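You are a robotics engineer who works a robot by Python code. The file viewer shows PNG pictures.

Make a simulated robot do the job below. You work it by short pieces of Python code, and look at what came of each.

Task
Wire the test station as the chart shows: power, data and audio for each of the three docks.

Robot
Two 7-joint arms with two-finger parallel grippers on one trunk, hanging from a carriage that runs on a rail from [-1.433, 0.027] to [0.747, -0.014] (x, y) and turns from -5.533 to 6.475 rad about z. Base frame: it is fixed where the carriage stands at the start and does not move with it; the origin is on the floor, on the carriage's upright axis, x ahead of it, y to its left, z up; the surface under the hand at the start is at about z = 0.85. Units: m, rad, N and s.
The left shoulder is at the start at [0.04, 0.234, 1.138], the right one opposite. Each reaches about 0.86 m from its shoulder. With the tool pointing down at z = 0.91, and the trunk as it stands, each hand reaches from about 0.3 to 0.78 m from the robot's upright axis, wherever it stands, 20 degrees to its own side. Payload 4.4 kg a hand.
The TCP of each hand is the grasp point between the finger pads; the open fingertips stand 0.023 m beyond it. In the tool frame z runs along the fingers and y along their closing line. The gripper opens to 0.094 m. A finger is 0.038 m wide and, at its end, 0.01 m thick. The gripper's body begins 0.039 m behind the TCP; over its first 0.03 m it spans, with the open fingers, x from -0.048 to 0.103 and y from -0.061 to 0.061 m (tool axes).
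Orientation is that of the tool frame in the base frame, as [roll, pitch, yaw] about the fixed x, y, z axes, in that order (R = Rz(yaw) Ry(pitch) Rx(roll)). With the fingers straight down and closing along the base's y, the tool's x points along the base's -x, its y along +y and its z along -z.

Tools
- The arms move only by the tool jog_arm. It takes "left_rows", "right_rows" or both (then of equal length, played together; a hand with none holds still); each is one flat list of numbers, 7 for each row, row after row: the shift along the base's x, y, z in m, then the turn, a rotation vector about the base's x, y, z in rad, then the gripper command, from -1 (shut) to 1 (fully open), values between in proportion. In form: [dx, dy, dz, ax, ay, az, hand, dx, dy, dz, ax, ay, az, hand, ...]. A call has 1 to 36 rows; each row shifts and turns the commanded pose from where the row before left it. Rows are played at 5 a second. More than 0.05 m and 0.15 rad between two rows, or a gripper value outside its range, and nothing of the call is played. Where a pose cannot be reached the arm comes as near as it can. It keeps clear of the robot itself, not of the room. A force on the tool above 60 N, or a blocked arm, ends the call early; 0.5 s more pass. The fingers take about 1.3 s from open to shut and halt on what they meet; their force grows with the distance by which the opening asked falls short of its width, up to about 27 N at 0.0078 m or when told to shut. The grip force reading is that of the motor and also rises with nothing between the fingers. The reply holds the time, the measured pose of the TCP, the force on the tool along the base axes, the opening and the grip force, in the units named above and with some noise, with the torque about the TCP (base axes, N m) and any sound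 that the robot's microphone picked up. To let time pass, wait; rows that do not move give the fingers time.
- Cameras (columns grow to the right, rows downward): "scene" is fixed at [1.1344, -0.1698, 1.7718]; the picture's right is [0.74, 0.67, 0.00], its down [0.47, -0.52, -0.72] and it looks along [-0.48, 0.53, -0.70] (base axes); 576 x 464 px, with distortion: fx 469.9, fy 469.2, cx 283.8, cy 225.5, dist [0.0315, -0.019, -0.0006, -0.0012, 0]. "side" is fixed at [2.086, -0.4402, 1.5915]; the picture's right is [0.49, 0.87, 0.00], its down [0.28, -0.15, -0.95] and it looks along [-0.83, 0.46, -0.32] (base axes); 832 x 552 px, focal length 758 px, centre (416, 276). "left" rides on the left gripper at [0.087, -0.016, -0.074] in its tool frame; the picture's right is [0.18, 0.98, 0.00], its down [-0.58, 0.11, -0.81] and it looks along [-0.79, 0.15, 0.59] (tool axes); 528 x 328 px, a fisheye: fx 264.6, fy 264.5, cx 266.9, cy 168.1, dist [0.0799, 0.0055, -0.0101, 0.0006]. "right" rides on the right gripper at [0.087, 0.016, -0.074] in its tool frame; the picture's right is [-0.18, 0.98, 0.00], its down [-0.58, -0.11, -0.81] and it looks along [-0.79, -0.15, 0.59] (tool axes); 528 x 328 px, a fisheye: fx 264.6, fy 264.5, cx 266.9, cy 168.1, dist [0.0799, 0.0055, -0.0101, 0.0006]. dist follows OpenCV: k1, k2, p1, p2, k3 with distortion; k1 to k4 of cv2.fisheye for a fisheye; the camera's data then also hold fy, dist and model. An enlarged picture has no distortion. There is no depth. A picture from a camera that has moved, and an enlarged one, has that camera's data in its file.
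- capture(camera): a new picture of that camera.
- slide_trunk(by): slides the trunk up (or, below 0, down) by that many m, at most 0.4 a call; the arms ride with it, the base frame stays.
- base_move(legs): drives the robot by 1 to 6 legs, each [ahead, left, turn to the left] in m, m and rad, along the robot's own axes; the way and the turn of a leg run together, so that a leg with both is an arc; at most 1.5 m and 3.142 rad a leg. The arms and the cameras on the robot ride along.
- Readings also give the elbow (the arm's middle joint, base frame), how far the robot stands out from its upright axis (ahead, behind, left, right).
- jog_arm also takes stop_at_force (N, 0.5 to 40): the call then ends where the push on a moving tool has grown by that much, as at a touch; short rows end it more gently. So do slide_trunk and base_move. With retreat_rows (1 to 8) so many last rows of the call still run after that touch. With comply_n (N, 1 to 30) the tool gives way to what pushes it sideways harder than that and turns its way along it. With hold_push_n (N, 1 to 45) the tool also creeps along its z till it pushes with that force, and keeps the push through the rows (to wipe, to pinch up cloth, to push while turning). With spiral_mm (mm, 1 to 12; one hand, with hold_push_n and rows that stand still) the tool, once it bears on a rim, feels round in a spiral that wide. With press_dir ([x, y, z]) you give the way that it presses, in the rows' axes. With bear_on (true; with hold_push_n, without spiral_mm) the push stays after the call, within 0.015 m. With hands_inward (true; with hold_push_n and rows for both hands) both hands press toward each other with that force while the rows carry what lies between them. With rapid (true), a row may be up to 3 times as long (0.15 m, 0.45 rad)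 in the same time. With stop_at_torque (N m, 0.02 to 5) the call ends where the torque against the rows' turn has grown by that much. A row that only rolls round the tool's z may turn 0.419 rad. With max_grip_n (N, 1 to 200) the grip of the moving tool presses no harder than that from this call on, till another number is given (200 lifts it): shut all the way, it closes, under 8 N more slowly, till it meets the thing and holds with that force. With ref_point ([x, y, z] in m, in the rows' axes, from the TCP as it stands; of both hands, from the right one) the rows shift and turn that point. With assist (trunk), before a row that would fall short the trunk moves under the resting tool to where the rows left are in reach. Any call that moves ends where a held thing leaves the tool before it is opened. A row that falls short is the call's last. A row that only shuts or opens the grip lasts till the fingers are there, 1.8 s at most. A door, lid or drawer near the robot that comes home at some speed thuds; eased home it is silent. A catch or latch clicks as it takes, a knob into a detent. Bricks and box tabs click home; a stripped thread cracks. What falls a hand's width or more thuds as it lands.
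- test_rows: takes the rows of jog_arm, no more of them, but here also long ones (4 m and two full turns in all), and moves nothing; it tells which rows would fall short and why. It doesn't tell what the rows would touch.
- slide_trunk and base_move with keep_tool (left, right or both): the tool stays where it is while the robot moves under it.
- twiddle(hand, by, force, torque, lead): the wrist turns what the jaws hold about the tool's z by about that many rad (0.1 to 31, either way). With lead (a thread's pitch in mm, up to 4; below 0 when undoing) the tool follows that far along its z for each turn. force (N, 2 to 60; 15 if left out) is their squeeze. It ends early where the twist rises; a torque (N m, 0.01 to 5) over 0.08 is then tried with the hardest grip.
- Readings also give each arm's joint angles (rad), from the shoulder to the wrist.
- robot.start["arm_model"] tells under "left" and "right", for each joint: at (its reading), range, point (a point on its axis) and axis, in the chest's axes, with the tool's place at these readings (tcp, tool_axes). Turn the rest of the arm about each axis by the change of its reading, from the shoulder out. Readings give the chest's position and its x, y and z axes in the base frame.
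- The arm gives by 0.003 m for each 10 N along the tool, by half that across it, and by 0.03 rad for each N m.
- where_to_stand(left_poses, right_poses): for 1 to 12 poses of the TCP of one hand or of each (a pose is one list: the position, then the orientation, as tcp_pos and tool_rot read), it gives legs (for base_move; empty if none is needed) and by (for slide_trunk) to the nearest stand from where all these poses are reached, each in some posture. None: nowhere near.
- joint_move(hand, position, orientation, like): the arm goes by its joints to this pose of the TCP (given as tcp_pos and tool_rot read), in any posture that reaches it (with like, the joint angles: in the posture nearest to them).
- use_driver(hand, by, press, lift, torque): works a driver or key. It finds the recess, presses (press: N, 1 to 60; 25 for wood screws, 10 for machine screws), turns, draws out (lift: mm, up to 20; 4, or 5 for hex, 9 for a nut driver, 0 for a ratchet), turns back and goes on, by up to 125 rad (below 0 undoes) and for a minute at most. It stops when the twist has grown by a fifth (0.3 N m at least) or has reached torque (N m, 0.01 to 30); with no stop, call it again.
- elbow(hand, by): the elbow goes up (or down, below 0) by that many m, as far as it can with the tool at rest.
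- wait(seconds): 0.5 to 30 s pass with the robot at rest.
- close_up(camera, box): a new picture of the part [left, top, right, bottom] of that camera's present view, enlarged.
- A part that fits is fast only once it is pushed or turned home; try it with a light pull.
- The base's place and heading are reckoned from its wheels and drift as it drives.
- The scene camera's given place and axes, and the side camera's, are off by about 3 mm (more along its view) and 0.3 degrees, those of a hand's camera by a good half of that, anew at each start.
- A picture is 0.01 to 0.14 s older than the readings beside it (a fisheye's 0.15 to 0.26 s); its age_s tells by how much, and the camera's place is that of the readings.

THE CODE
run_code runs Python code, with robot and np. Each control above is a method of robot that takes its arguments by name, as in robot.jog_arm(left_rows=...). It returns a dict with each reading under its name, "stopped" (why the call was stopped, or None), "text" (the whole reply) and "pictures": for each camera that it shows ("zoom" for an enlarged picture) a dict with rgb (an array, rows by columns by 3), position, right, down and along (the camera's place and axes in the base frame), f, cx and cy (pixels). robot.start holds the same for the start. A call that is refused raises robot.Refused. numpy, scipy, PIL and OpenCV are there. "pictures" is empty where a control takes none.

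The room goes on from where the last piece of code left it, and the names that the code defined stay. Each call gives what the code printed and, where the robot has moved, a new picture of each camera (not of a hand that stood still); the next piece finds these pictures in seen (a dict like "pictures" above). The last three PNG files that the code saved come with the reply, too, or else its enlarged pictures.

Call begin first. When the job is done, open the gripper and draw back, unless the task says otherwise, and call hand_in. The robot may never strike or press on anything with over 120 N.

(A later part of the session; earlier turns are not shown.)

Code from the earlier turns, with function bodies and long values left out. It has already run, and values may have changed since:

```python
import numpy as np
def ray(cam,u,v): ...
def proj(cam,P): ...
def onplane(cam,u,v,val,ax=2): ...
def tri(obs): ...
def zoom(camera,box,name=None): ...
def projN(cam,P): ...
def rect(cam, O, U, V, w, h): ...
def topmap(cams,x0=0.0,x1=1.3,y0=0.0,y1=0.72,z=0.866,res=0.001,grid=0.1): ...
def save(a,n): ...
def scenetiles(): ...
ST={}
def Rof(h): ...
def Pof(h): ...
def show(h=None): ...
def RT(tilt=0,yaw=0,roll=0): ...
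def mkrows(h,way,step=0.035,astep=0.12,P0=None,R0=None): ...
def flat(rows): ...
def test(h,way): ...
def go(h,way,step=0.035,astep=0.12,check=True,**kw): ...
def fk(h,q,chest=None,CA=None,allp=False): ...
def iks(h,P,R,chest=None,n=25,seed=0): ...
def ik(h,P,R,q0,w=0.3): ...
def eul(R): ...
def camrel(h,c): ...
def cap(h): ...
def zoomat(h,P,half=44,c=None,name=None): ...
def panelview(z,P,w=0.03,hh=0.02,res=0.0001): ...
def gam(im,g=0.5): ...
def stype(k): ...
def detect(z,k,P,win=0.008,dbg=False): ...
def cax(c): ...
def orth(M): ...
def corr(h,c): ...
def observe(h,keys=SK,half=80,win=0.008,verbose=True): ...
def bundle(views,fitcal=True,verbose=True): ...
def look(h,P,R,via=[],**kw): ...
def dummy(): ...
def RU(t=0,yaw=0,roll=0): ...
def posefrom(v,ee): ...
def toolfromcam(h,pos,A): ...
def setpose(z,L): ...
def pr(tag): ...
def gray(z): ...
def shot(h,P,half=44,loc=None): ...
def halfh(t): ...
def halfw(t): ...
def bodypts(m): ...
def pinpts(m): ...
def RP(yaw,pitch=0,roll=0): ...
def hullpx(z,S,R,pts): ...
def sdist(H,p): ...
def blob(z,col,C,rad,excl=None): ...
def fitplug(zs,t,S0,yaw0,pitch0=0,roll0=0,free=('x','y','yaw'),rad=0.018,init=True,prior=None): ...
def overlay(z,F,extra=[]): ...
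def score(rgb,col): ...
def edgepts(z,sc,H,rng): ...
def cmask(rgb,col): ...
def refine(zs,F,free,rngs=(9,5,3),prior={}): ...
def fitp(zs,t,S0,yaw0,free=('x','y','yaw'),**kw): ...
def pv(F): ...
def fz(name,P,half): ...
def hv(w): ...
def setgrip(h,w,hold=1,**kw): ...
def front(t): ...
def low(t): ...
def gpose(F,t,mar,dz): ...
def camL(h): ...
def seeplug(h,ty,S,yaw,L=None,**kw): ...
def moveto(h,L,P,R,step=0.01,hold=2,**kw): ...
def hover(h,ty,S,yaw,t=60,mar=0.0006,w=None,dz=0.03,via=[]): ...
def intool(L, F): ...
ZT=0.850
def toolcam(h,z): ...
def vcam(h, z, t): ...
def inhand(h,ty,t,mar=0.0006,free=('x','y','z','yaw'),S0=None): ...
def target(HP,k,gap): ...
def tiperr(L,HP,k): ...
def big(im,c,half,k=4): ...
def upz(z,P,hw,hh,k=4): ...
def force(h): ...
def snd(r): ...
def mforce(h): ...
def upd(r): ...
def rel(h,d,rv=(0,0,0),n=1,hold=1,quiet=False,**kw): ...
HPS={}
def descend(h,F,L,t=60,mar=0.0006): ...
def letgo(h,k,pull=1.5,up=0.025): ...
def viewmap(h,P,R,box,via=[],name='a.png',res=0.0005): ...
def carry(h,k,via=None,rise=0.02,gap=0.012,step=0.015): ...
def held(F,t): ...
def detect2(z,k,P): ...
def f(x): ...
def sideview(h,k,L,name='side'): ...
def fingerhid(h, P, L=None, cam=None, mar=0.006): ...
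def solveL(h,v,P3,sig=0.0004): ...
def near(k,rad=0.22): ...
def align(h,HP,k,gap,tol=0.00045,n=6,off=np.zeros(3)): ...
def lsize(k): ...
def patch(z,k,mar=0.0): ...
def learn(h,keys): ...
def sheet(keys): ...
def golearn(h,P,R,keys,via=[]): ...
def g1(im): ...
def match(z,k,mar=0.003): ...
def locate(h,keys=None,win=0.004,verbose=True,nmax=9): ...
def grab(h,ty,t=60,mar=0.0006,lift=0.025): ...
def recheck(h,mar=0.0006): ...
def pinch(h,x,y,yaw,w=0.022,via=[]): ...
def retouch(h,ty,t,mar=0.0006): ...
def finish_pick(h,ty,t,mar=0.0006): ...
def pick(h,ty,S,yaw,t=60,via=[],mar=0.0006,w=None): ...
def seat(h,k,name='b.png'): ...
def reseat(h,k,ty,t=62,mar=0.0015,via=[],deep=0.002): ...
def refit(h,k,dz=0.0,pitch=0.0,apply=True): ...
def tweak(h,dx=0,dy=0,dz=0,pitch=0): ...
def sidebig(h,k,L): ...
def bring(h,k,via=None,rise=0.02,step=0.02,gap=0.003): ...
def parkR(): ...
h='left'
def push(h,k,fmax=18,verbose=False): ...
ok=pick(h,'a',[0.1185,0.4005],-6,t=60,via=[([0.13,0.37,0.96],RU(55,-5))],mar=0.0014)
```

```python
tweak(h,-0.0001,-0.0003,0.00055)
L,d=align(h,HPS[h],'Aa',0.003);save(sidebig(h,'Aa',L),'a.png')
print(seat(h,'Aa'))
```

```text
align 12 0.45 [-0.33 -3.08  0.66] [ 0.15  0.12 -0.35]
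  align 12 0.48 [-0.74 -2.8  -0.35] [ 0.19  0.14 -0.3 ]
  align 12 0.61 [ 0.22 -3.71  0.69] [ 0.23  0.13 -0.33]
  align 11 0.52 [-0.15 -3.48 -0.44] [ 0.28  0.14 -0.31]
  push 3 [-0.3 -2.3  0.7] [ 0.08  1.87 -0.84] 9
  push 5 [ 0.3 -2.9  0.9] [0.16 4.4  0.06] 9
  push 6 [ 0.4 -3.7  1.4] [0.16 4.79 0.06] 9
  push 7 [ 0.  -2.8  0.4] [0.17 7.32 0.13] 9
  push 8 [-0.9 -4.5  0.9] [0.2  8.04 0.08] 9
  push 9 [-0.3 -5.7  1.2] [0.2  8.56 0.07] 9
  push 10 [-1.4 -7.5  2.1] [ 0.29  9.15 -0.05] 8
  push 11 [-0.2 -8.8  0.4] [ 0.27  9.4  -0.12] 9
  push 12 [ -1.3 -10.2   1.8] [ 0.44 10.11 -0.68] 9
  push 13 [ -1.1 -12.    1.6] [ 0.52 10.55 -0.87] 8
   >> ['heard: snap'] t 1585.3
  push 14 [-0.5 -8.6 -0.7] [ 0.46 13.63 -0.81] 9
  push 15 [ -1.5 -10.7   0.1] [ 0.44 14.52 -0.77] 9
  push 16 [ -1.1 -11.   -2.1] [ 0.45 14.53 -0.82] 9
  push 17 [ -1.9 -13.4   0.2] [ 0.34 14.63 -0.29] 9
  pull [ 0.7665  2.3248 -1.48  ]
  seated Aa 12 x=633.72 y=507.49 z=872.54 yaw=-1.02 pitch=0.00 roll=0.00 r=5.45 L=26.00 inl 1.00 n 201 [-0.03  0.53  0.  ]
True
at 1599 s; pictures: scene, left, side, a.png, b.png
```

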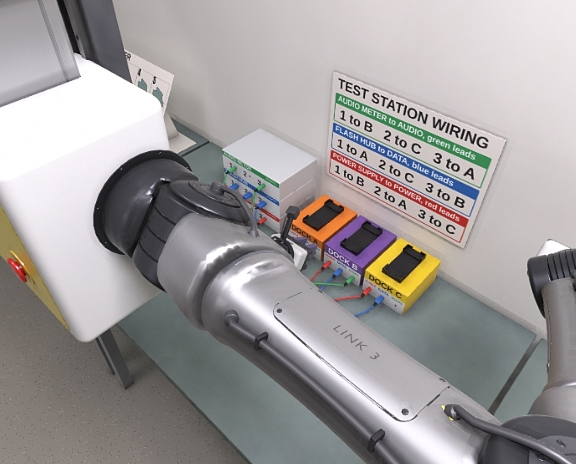

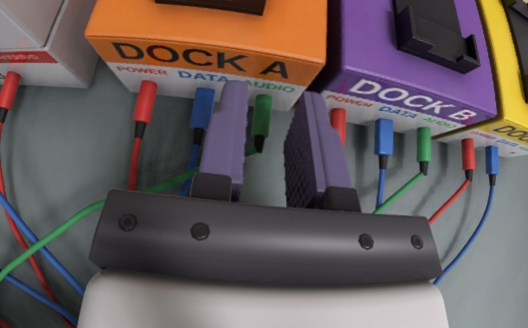

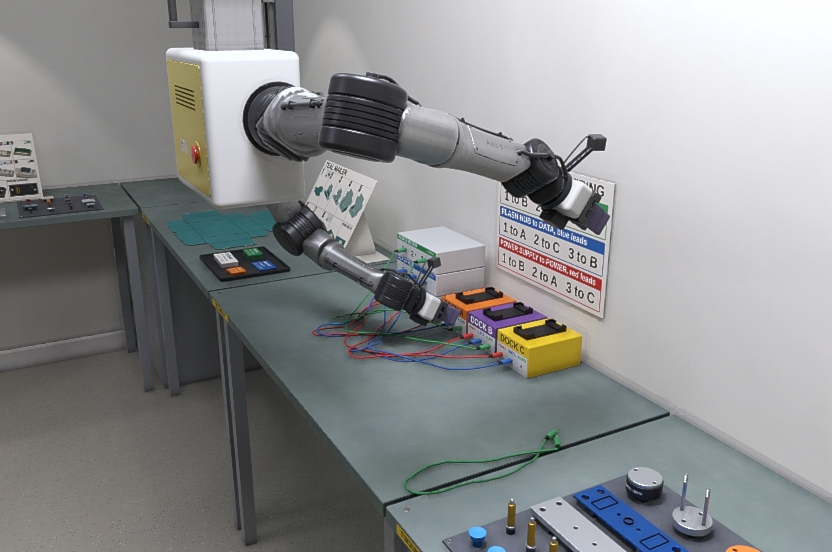

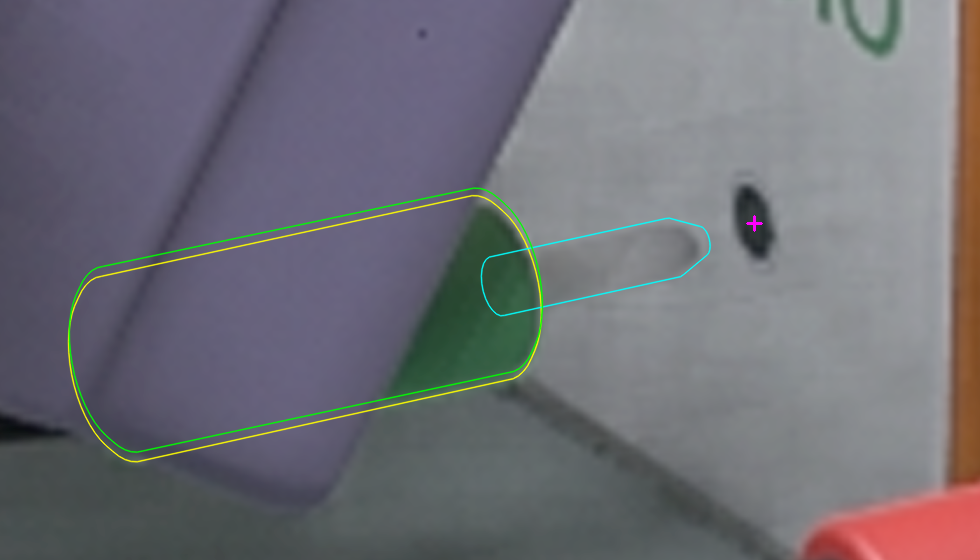

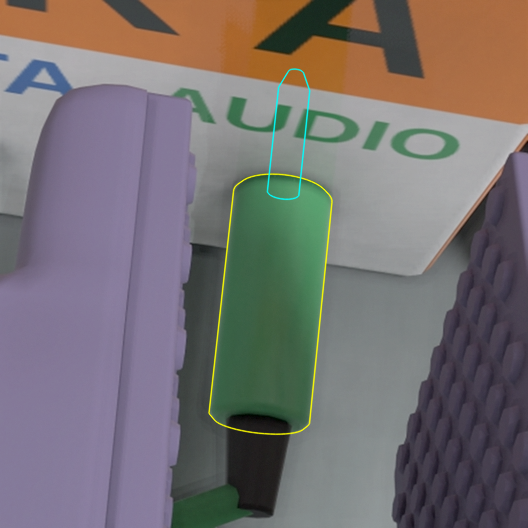

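```python
def parkL(): go('left',[(Pof('left')+[0,-0.02,0.05],None),([0.55,0.41,1.06],RU(60)),([0.22,0.38,1.08],RU(45))])
parkL()
h='right'
im=viewmap(h,np.array([1.11,0.33,1.0]),RU(25),(0.95,1.30,0.16,0.46),via=[([1.10,0.42,1.1],RU(55))],res=0.00035)
```

```text
at 1606 s; pictures: scene, right, left, side, a.png
```

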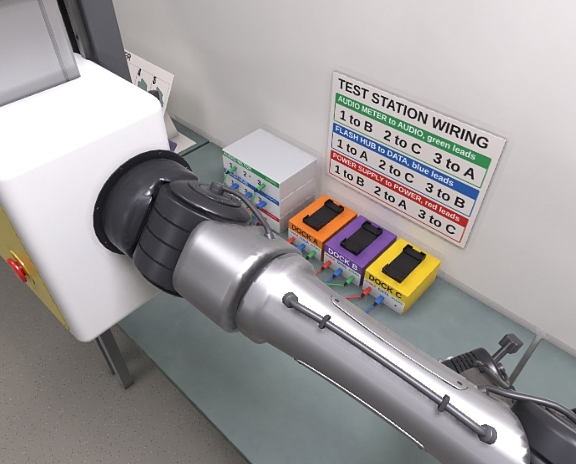

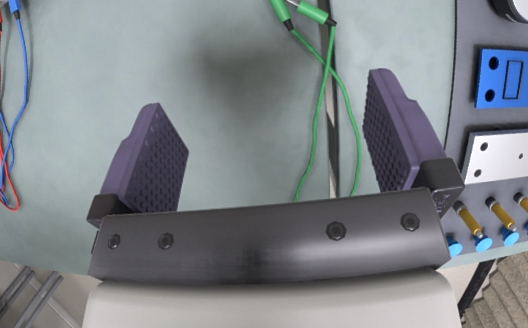

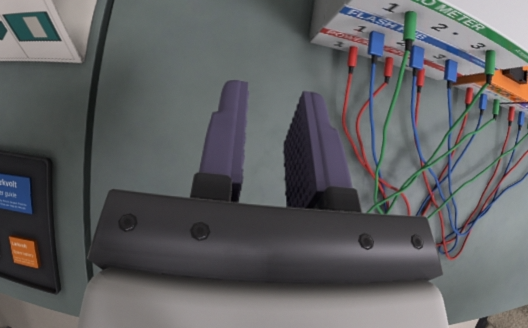

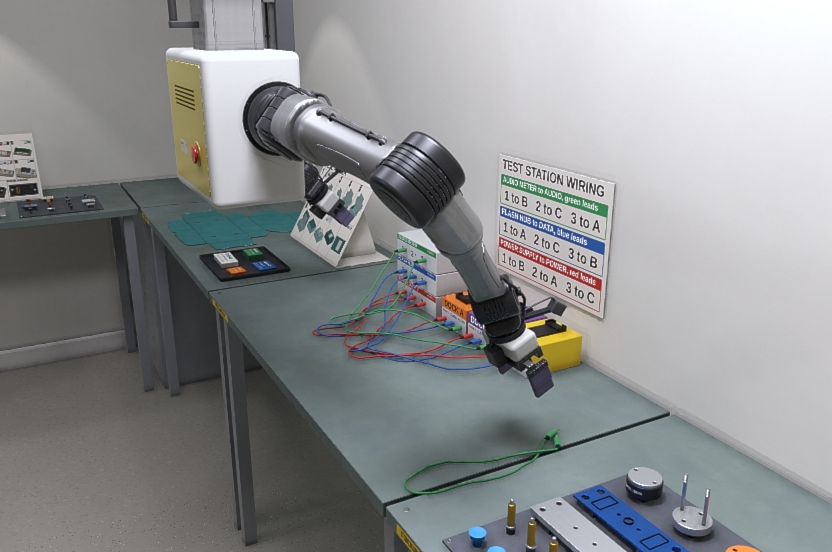

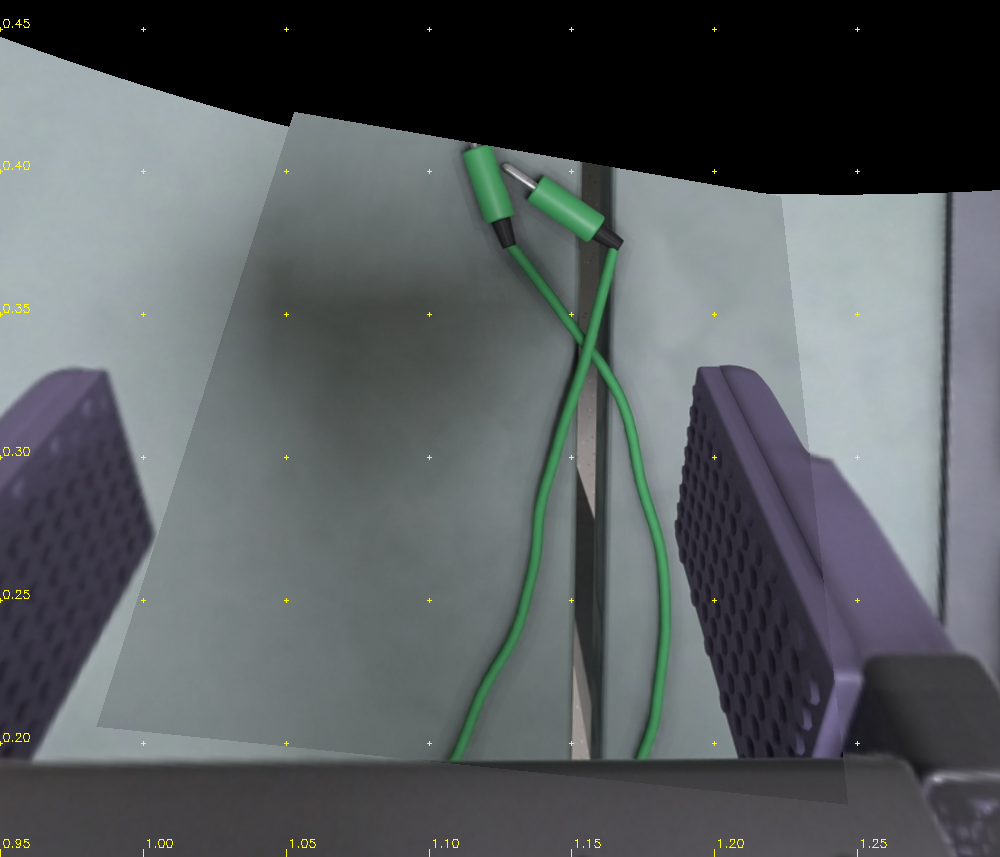

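```python
ok=pinch(h,1.1365,0.265,-9,w=0.016,via=[([1.13,0.28,0.96],RU(10,-5))]);print(ok)
if ok:
    P0=Pof(h)
    go(h,[(P0+[0,0,0.02],None),(P0+[0.005,0.04,0.12],RU(0,-9)),(P0+[0,0.07,0.19],RU(0,-9))],step=0.012,stop_at_force=4)
    upd(robot.wait(seconds=1.5));print(force(h),ST[h+'_width'])
    save(fz('side',np.array([1.12,0.33,0.95]),110)['rgb'],'b.png')
```

```text
touch True 0.1 [1.1363 0.2656 0.872 ]
width 0.0034
True
[-0.5187  0.9904 -0.3   ] 0.0034
at 1624 s; pictures: scene, right, side, b.png
```

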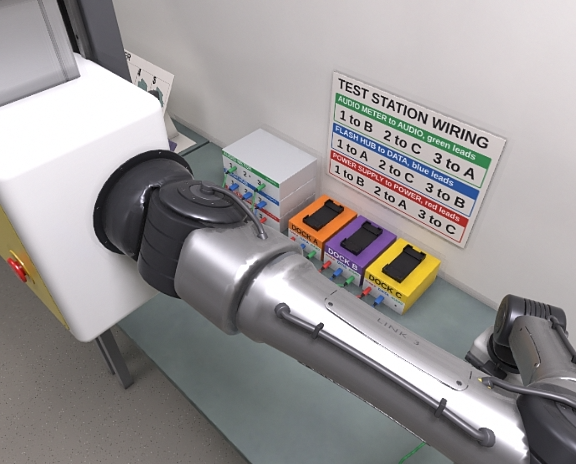

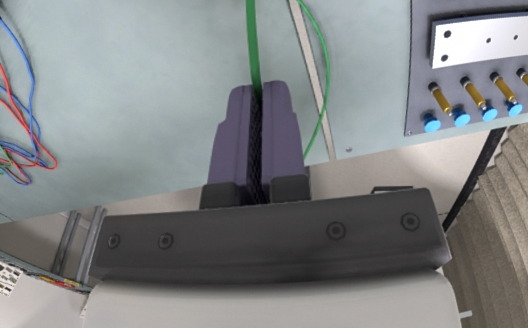

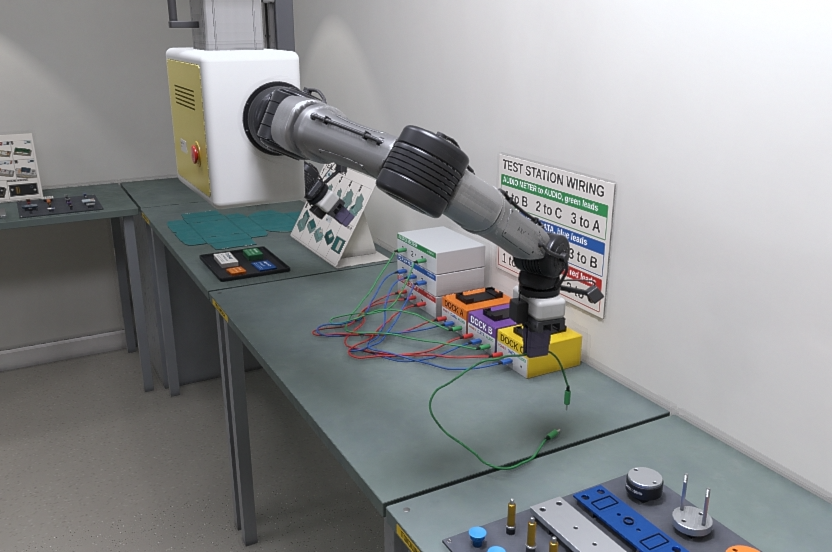

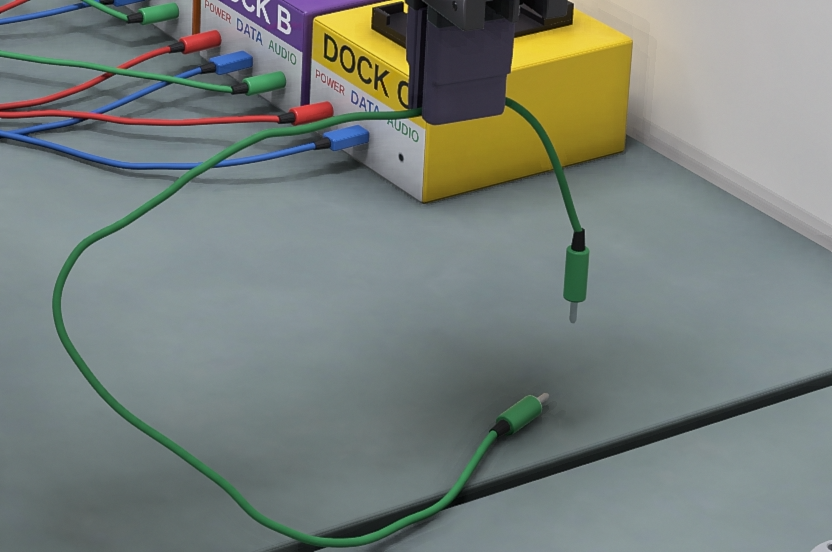

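```python
way=[([0.98,0.33,1.03],RU(0,-9)),([0.875,0.335,1.005],RU(0,-9)),([0.865,0.31,0.98],RU(0,-9)),([0.85,0.255,0.92],RU(0,-9)),([0.838,0.215,0.882],RU(0,-9))]
t_=test(h,way);print(t_)
if 'every' in t_:
    go(h,way,step=0.012,stop_at_force=4);upd(robot.wait(seconds=0.8))
    rel(h,[0,0,-0.007],n=7,hold=1,stop_at_force=3)
    setgrip(h,0.02,hold=1);upd(robot.wait(seconds=0.5));rel(h,[0,0,0.05],n=4)
    im=viewmap(h,np.array([0.90,0.36,1.02]),RU(35),(0.65,1.20,0.18,0.52),via=[([0.88,0.30,0.97],RU(15))],res=0.0005)
```

```text
every row is in reach
at 1651 s; pictures: scene, right, side, a.png
```

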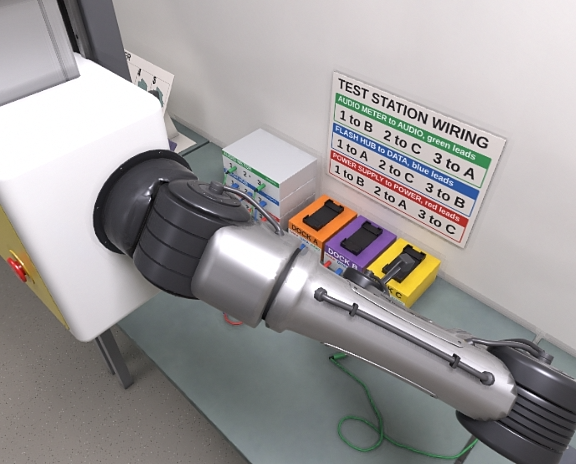

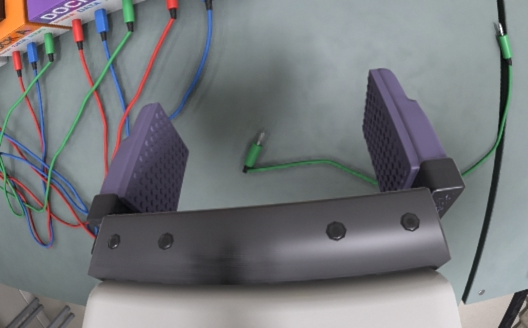

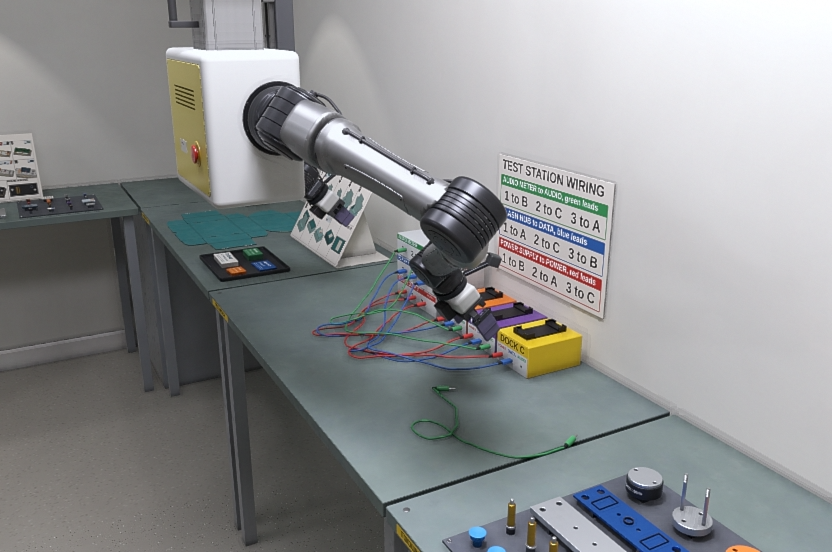

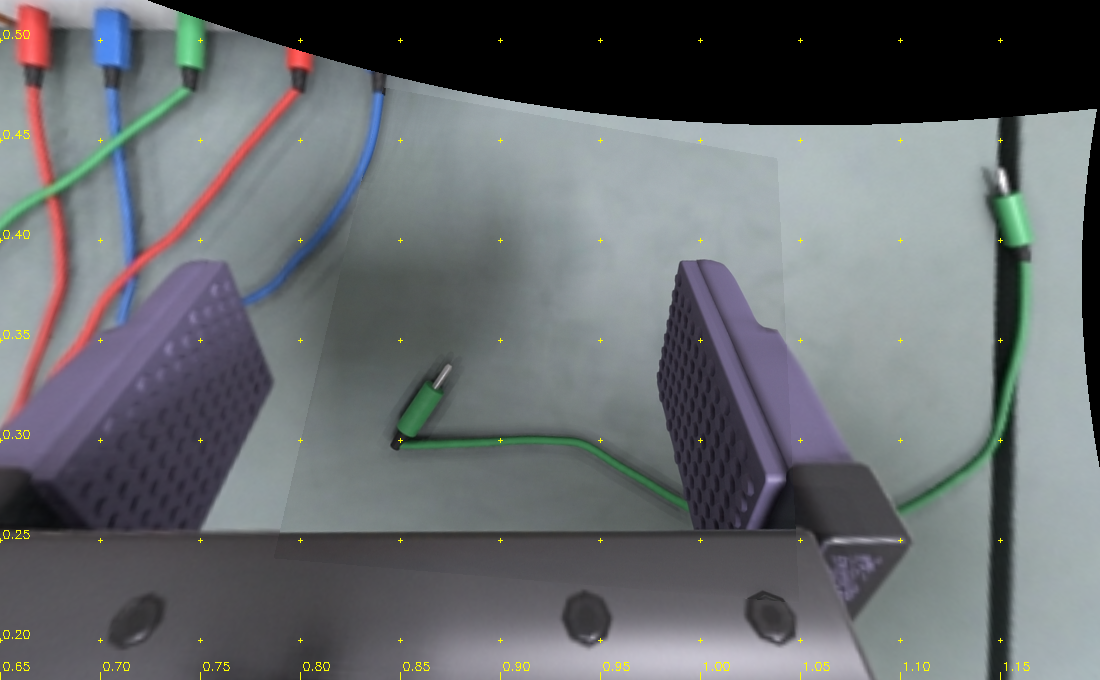

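```python
im=viewmap(h,np.array([1.08,0.35,1.01]),RU(33),(0.90,1.30,0.16,0.48),res=0.0004)
save(fz('side',np.array([1.15,0.39,0.855]),30)['rgb'],'b.png')
save(fz('scene',np.array([1.0,0.22,0.855]),70)['rgb'],'c.png')
```

```text
at 1653 s; pictures: scene, right, side, a.png, b.png, c.png
```

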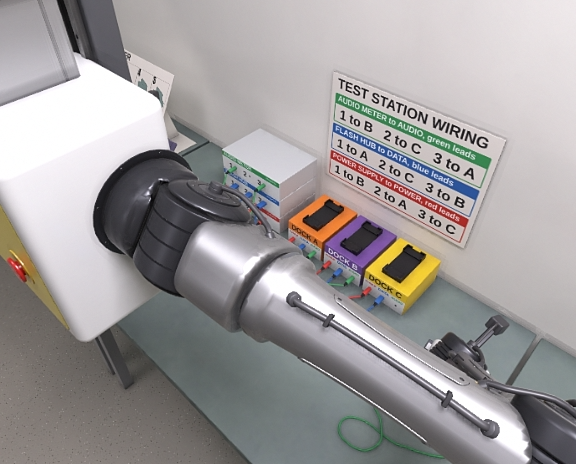

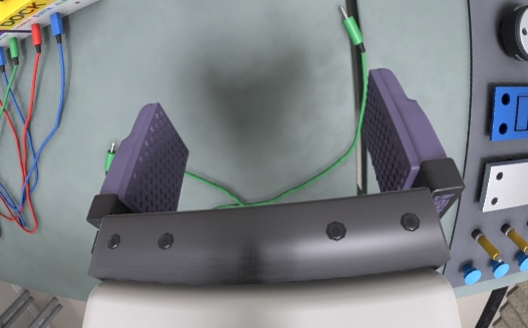

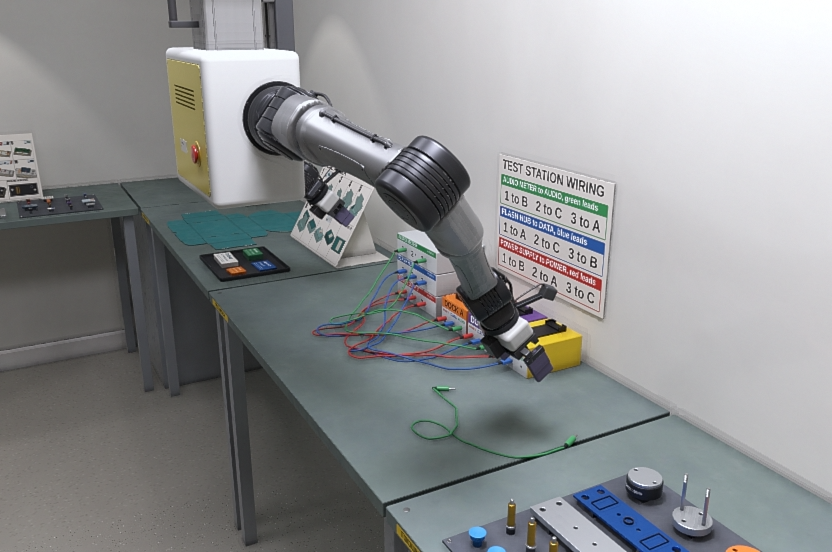

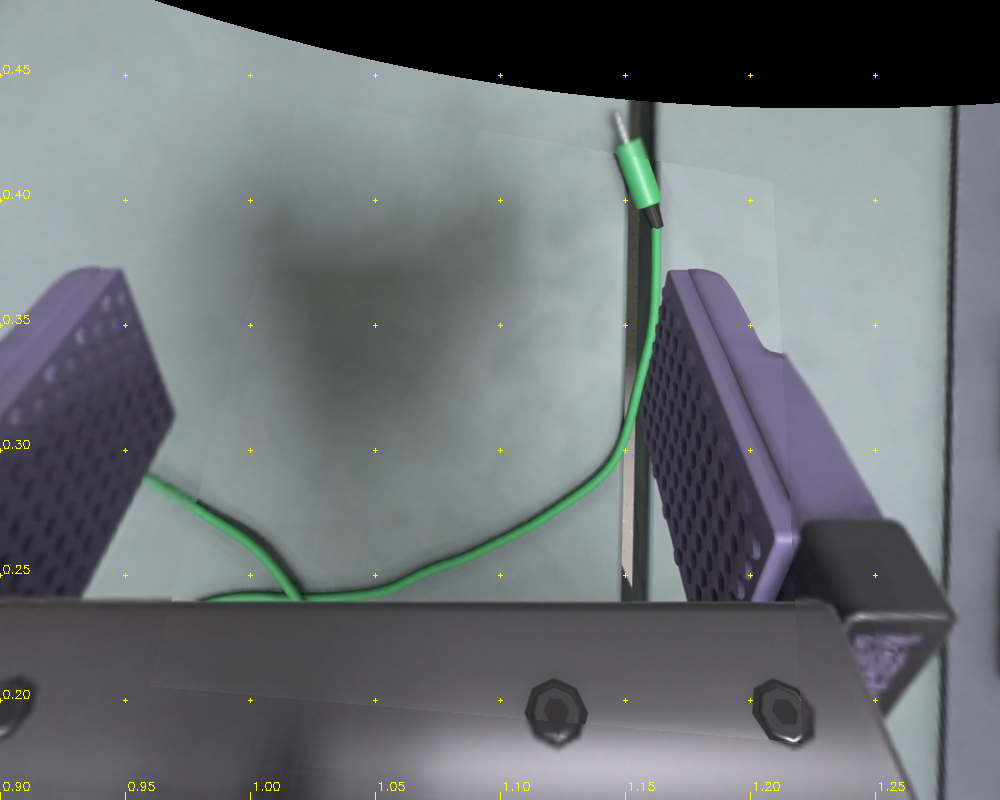

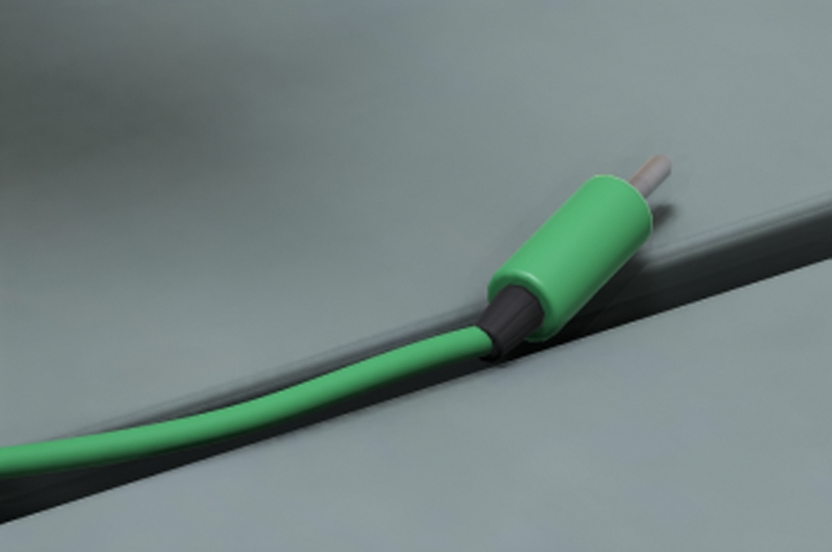

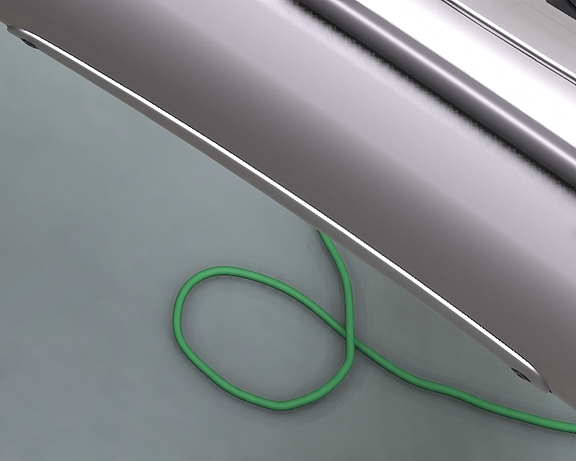

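```python
F,z,L=hover(h,'a',[1.1515,0.4235],20,t=57,mar=0.001,via=[([1.14,0.37,0.98],RU(50,15))])
save(overlay(z,F),'b.png')
F,z,zc=descend(h,F,L,t=57,mar=0.001)
save(overlay(z,F),'a.png')
```

```text
x=1152.33 y=421.58 z=855.45 yaw=21.84 pitch=0.00 roll=0.00 r=5.45 L=26.00 inl 0.91 n 201
  low x=1151.46 y=422.17 z=855.45 yaw=21.97 pitch=0.00 roll=0.00 r=5.45 L=26.00 inl 0.90 n 225 [  0.72  30.39 -26.32] 0.08
  touch True corner over table -0.3 mm F [-0.3943 -0.3075 -0.2   ] x=1.04 y=29.72 z=-23.01 yaw=0.10 pitch=0.00 roll=0.00 r=5.45 L=26.00 inl 0.92 n 224
at 1661 s; pictures: scene, right, side, b.png, a.png
```

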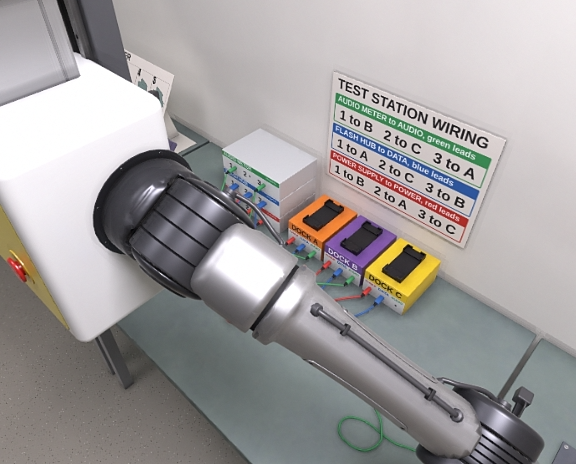

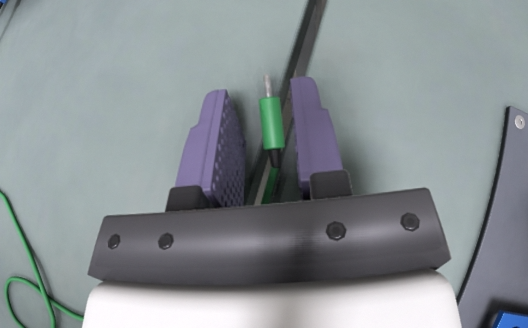

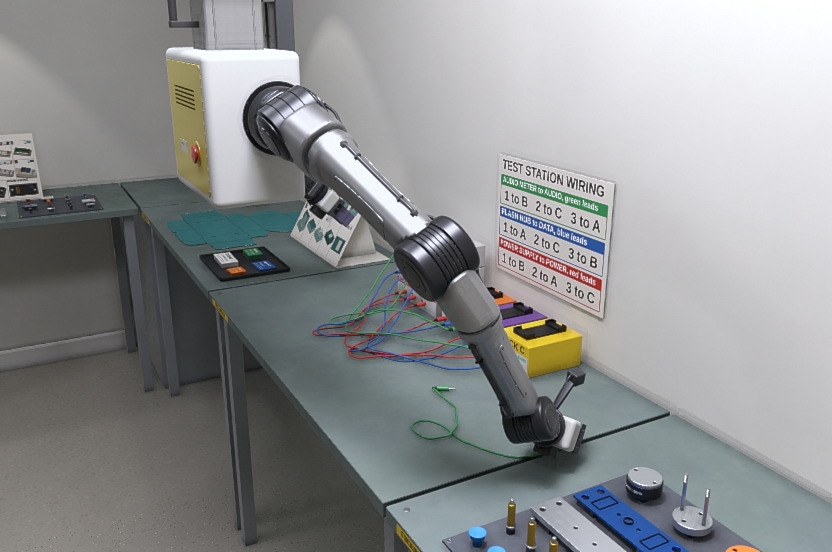

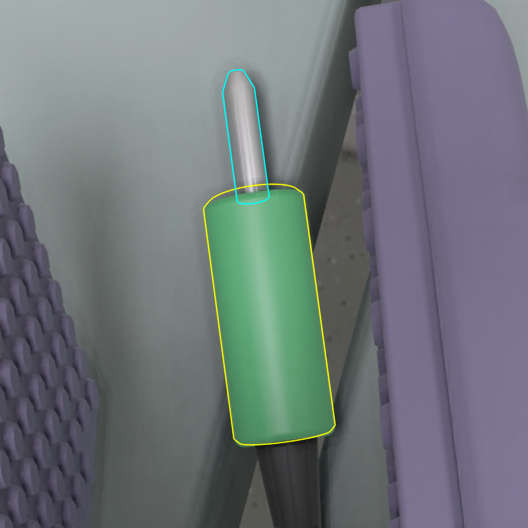

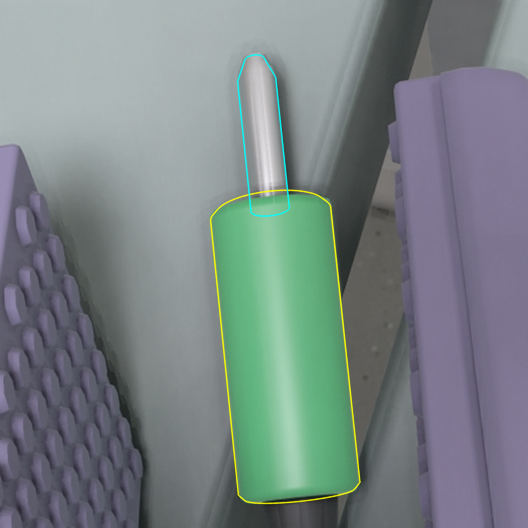

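```python
rel(h,[0,0,0.0008],hold=1)
img=grab(h,'a',57,0.001);save(img,'b.png')
F=dict(S=np.array([1.06,0.44,ZT+halfh('a')]),yaw=5);P,R=gpose(F,57,0.001,0.0)
go(h,[(P+[0.03,0.01,0.04],R),(P+[0,0,0.02],R),(P+[0,0,0.007],R)],step=0.015,stop_at_force=5)
r=rel(h,[0,0,-0.01],n=14,hold=0,stop_at_force=2.5,quiet=True);print(r['stopped'],Pof(h)[2]-P[2])
setgrip(h,0.028,hold=1);upd(robot.wait(seconds=0.8));rel(h,[0,0,0.03],n=4,hold=2)
F,z,L=seeplug(h,'a',[1.06,0.44],5);print(pv(F));save(overlay(z,F),'a.png')
```

```text
grip 0.0097 27.2 [ 0.7018 -0.0868  0.3   ]
  closed x=0.04 y=29.28 z=-23.01 yaw=0.57 pitch=0.00 roll=0.00 r=5.45 L=26.00 inl 0.78 n 112
  lifted x=0.06 y=29.27 z=-23.01 yaw=0.43 pitch=0.00 roll=0.00 r=5.45 L=26.00 inl 0.92 n 110 [ 0.1094 -0.498  -0.5   ]
stopped in row 9 (right hand): the force on the tool changed by as much as was asked; the commanded pose now lies on the row's line, as far along as the tool got 0.002138561403691397
x=1063.04 y=445.85 z=855.45 yaw=29.47 pitch=0.00 roll=0.00 r=5.45 L=26.00 inl 0.97 n 99
at 1676 s; pictures: scene, right, side, b.png, a.png
```

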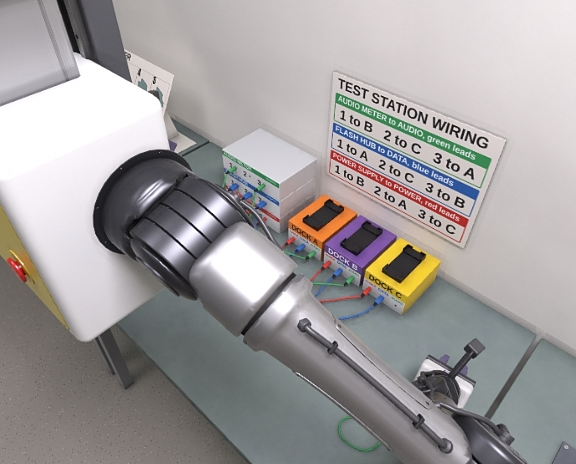

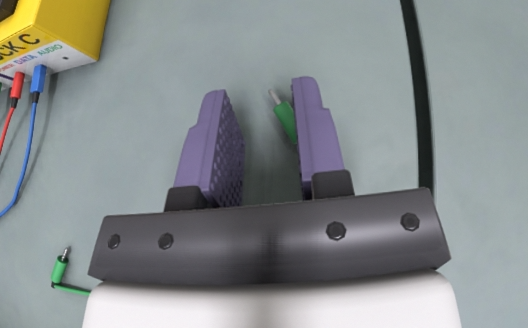

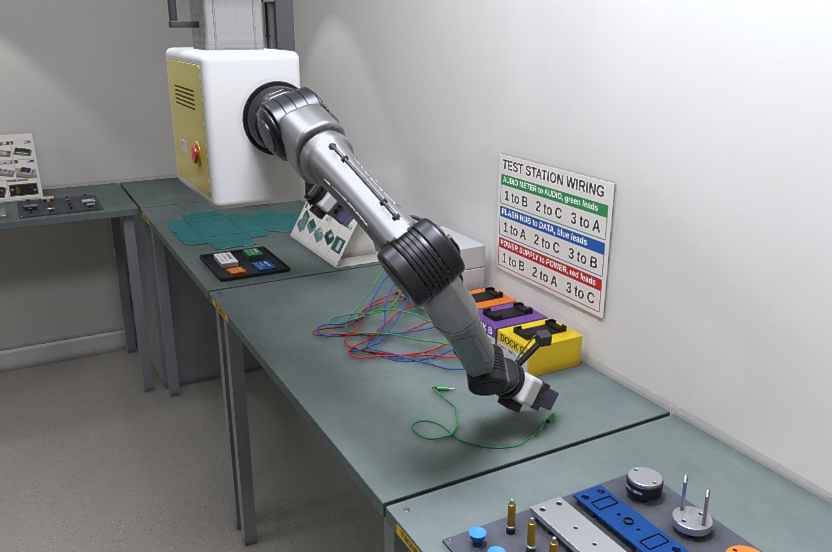

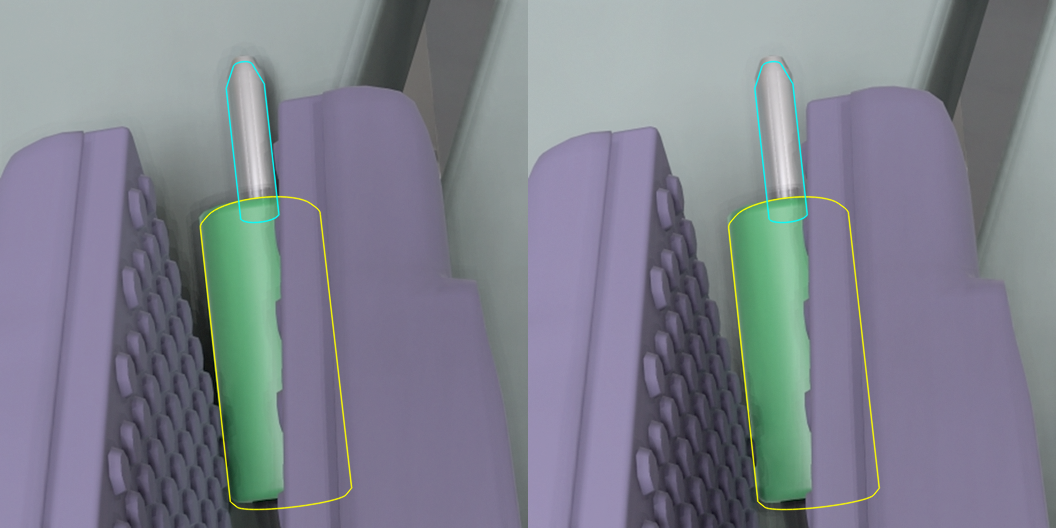

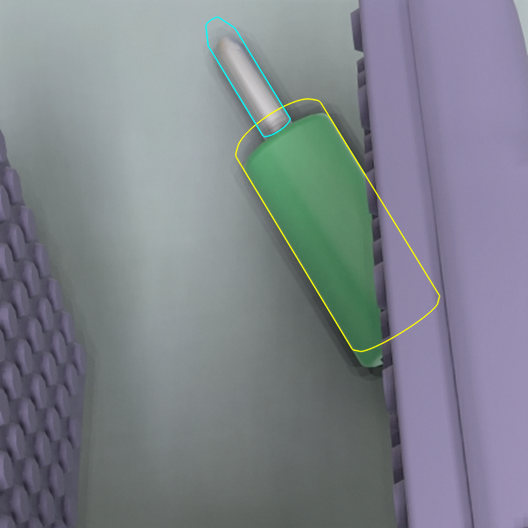

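```python
ok=pick(h,'a',[1.0645,0.4435],29,t=60,via=[(Pof(h)+[0,0,0.03],None)],mar=0.0014);print(ok)
if ok: print(bring(h,'Ca',via=[([1.03,0.43,0.94],RU(60,15)),([0.92,0.435,0.93],RU(60,0))]))
```

```text
Traceback (most recent call last):
  File "code32", line 21, in hover
    F,z,L=seeplug(h,ty,S,yaw);print(pv(F));return F,z,L
          ~~~~~~~^^^^^^^^^^^^
  File "code32", line 13, in seeplug
    z=shot(h,S-RP(yaw)[:,1]*0.010,44,L);F=fitp([z],ty,S,yaw,**kw);return F,z,L
                                          ~~~~^^^^^^^^^^^^^^^^^^^
  File "code29", line 40, in fitp
    def fitp(zs,t,S0,yaw0,free=('x','y','yaw'),**kw): return refine(zs,fitplug(zs,t,S0,yaw0,**kw),free)
                                                                       ~~~~~~~^^^^^^^^^^^^^^^^^^^
  File "code28", line 51, in fitplug
    if b is None: raise RuntimeError('no blob')
                  ^^^^^^^^^^^^^^^^^^^^^^^^^^^^^
RuntimeError: no blob
at 1681 s; pictures: scene, right, side, 3610_zoom.png
```

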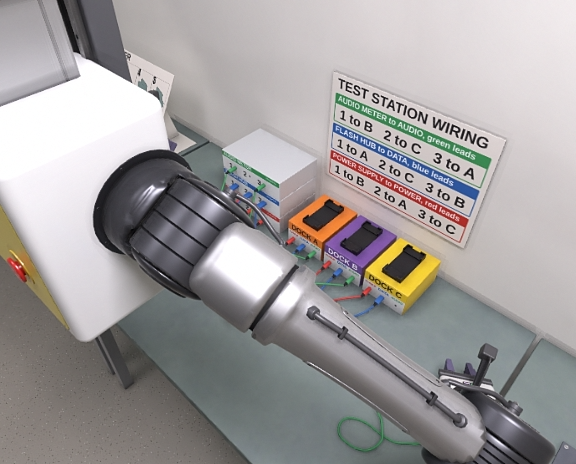

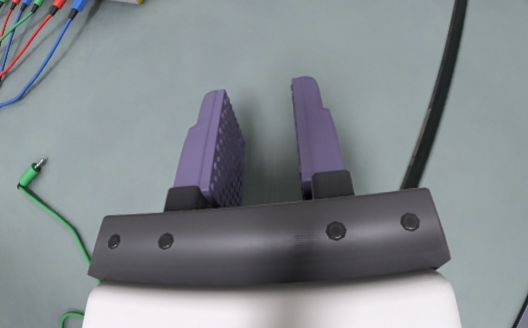

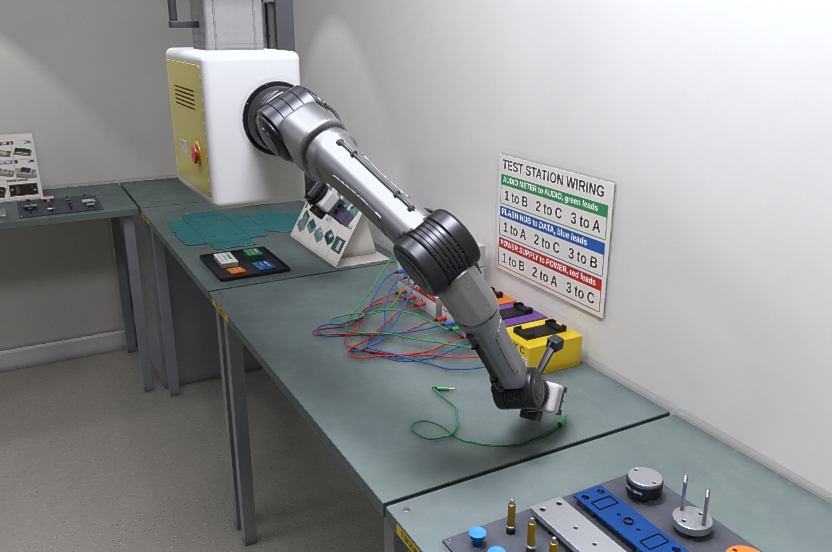

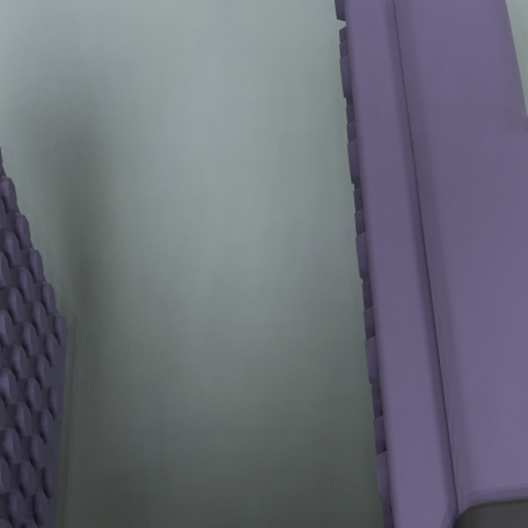

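```python
rel(h,[0,0,0.015],n=2);setgrip(h,0.09,hold=1)
for i in range(3):
    upd(robot.wait(seconds=1.0))
    c=corr(h,cap(h));im=topmap([c],1.0,1.2,0.37,0.52,0.855,0.0004,0.05);save(im,'abc'[i]+'.png')
```

```text
at 1688 s; pictures: scene, right, side, a.png, b.png, c.png
```

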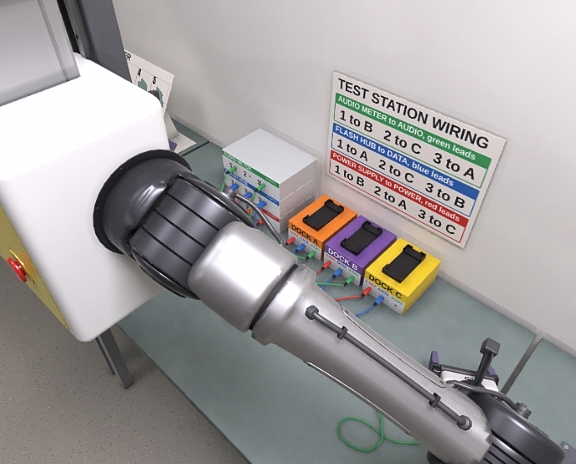

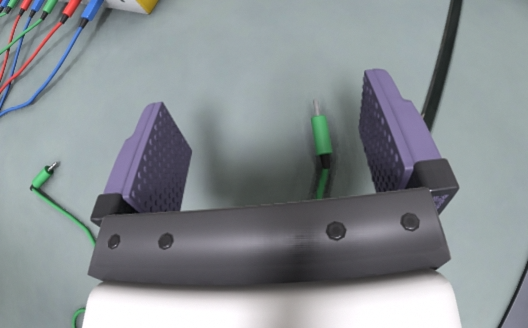

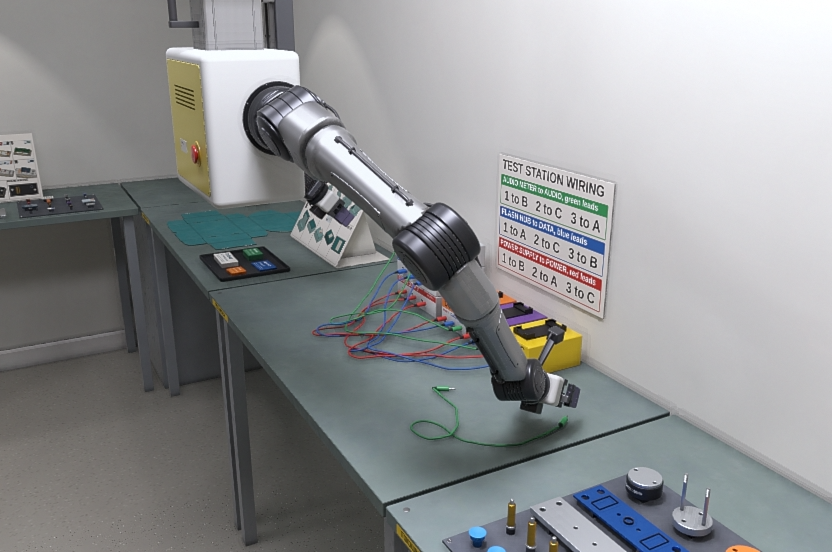

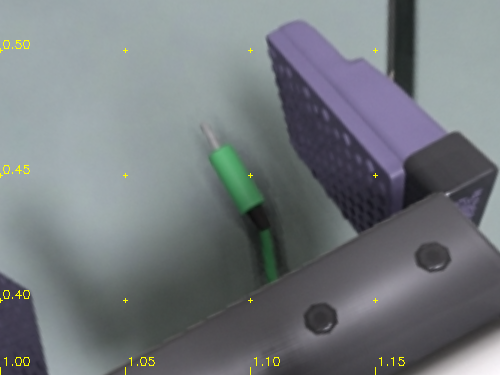

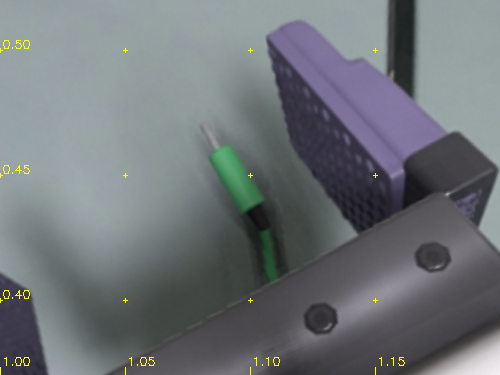

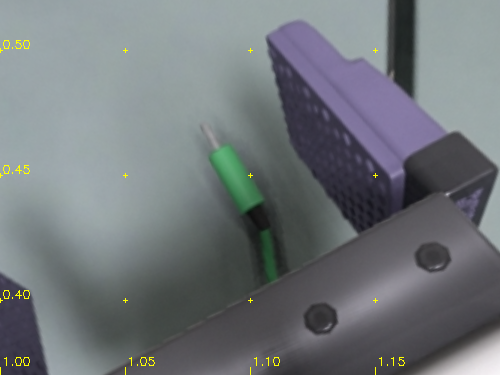

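```python
ok=pick(h,'a',[1.0875,0.4595],29,t=60,via=[(Pof(h)+[0,0,0.015],None)],mar=0.0014);print(ok)
if ok: print(bring(h,'Ca',via=[([1.04,0.43,0.95],RU(60,15)),([0.92,0.435,0.94],RU(60,0))]))
```

```text
x=1088.21 y=457.56 z=855.45 yaw=30.66 pitch=0.00 roll=0.00 r=5.45 L=26.00 inl 0.98 n 204
  low x=1087.38 y=456.28 z=855.45 yaw=30.69 pitch=0.00 roll=0.00 r=5.45 L=26.00 inl 0.93 n 232 [ -0.15  31.11 -26.81] -0.09
  touch True corner over table 1.1 mm F [ 0.2112 -0.5961  0.2   ] x=-0.40 y=31.01 z=-22.50 yaw=-0.06 pitch=0.00 roll=0.00 r=5.45 L=26.00 inl 0.97 n 245
  final x=-0.40 y=31.01 z=-22.50 yaw=-0.06 pitch=0.00 roll=0.00 r=5.45 L=26.00 inl 0.98 n 245 zc 1.1
  grip 0.0095 27.7 [-0.2018  0.0962 -0.2   ]
  closed x=-0.04 y=31.42 z=-22.50 yaw=-0.18 pitch=0.00 roll=0.00 r=5.45 L=26.00 inl 0.81 n 129
  lifted x=-0.02 y=31.42 z=-22.50 yaw=-0.15 pitch=0.00 roll=0.00 r=5.45 L=26.00 inl 0.81 n 130 [0.798 0.115 0.1  ]
True
  carried [-0.0056  0.2999 -0.7   ] 0.0095
  recheck [-0.1   0.08  0.  ] -0.07 0.8
  align 10 0.50 [ -1.51 -10.65   1.38] [-0.08  0.1  -0.12]
  align 9 0.40 [-0.41 -3.41 -0.2 ] [-0.14  0.09 -0.12]
True
at 1711 s; pictures: scene, right, side, a.png, b.png
```

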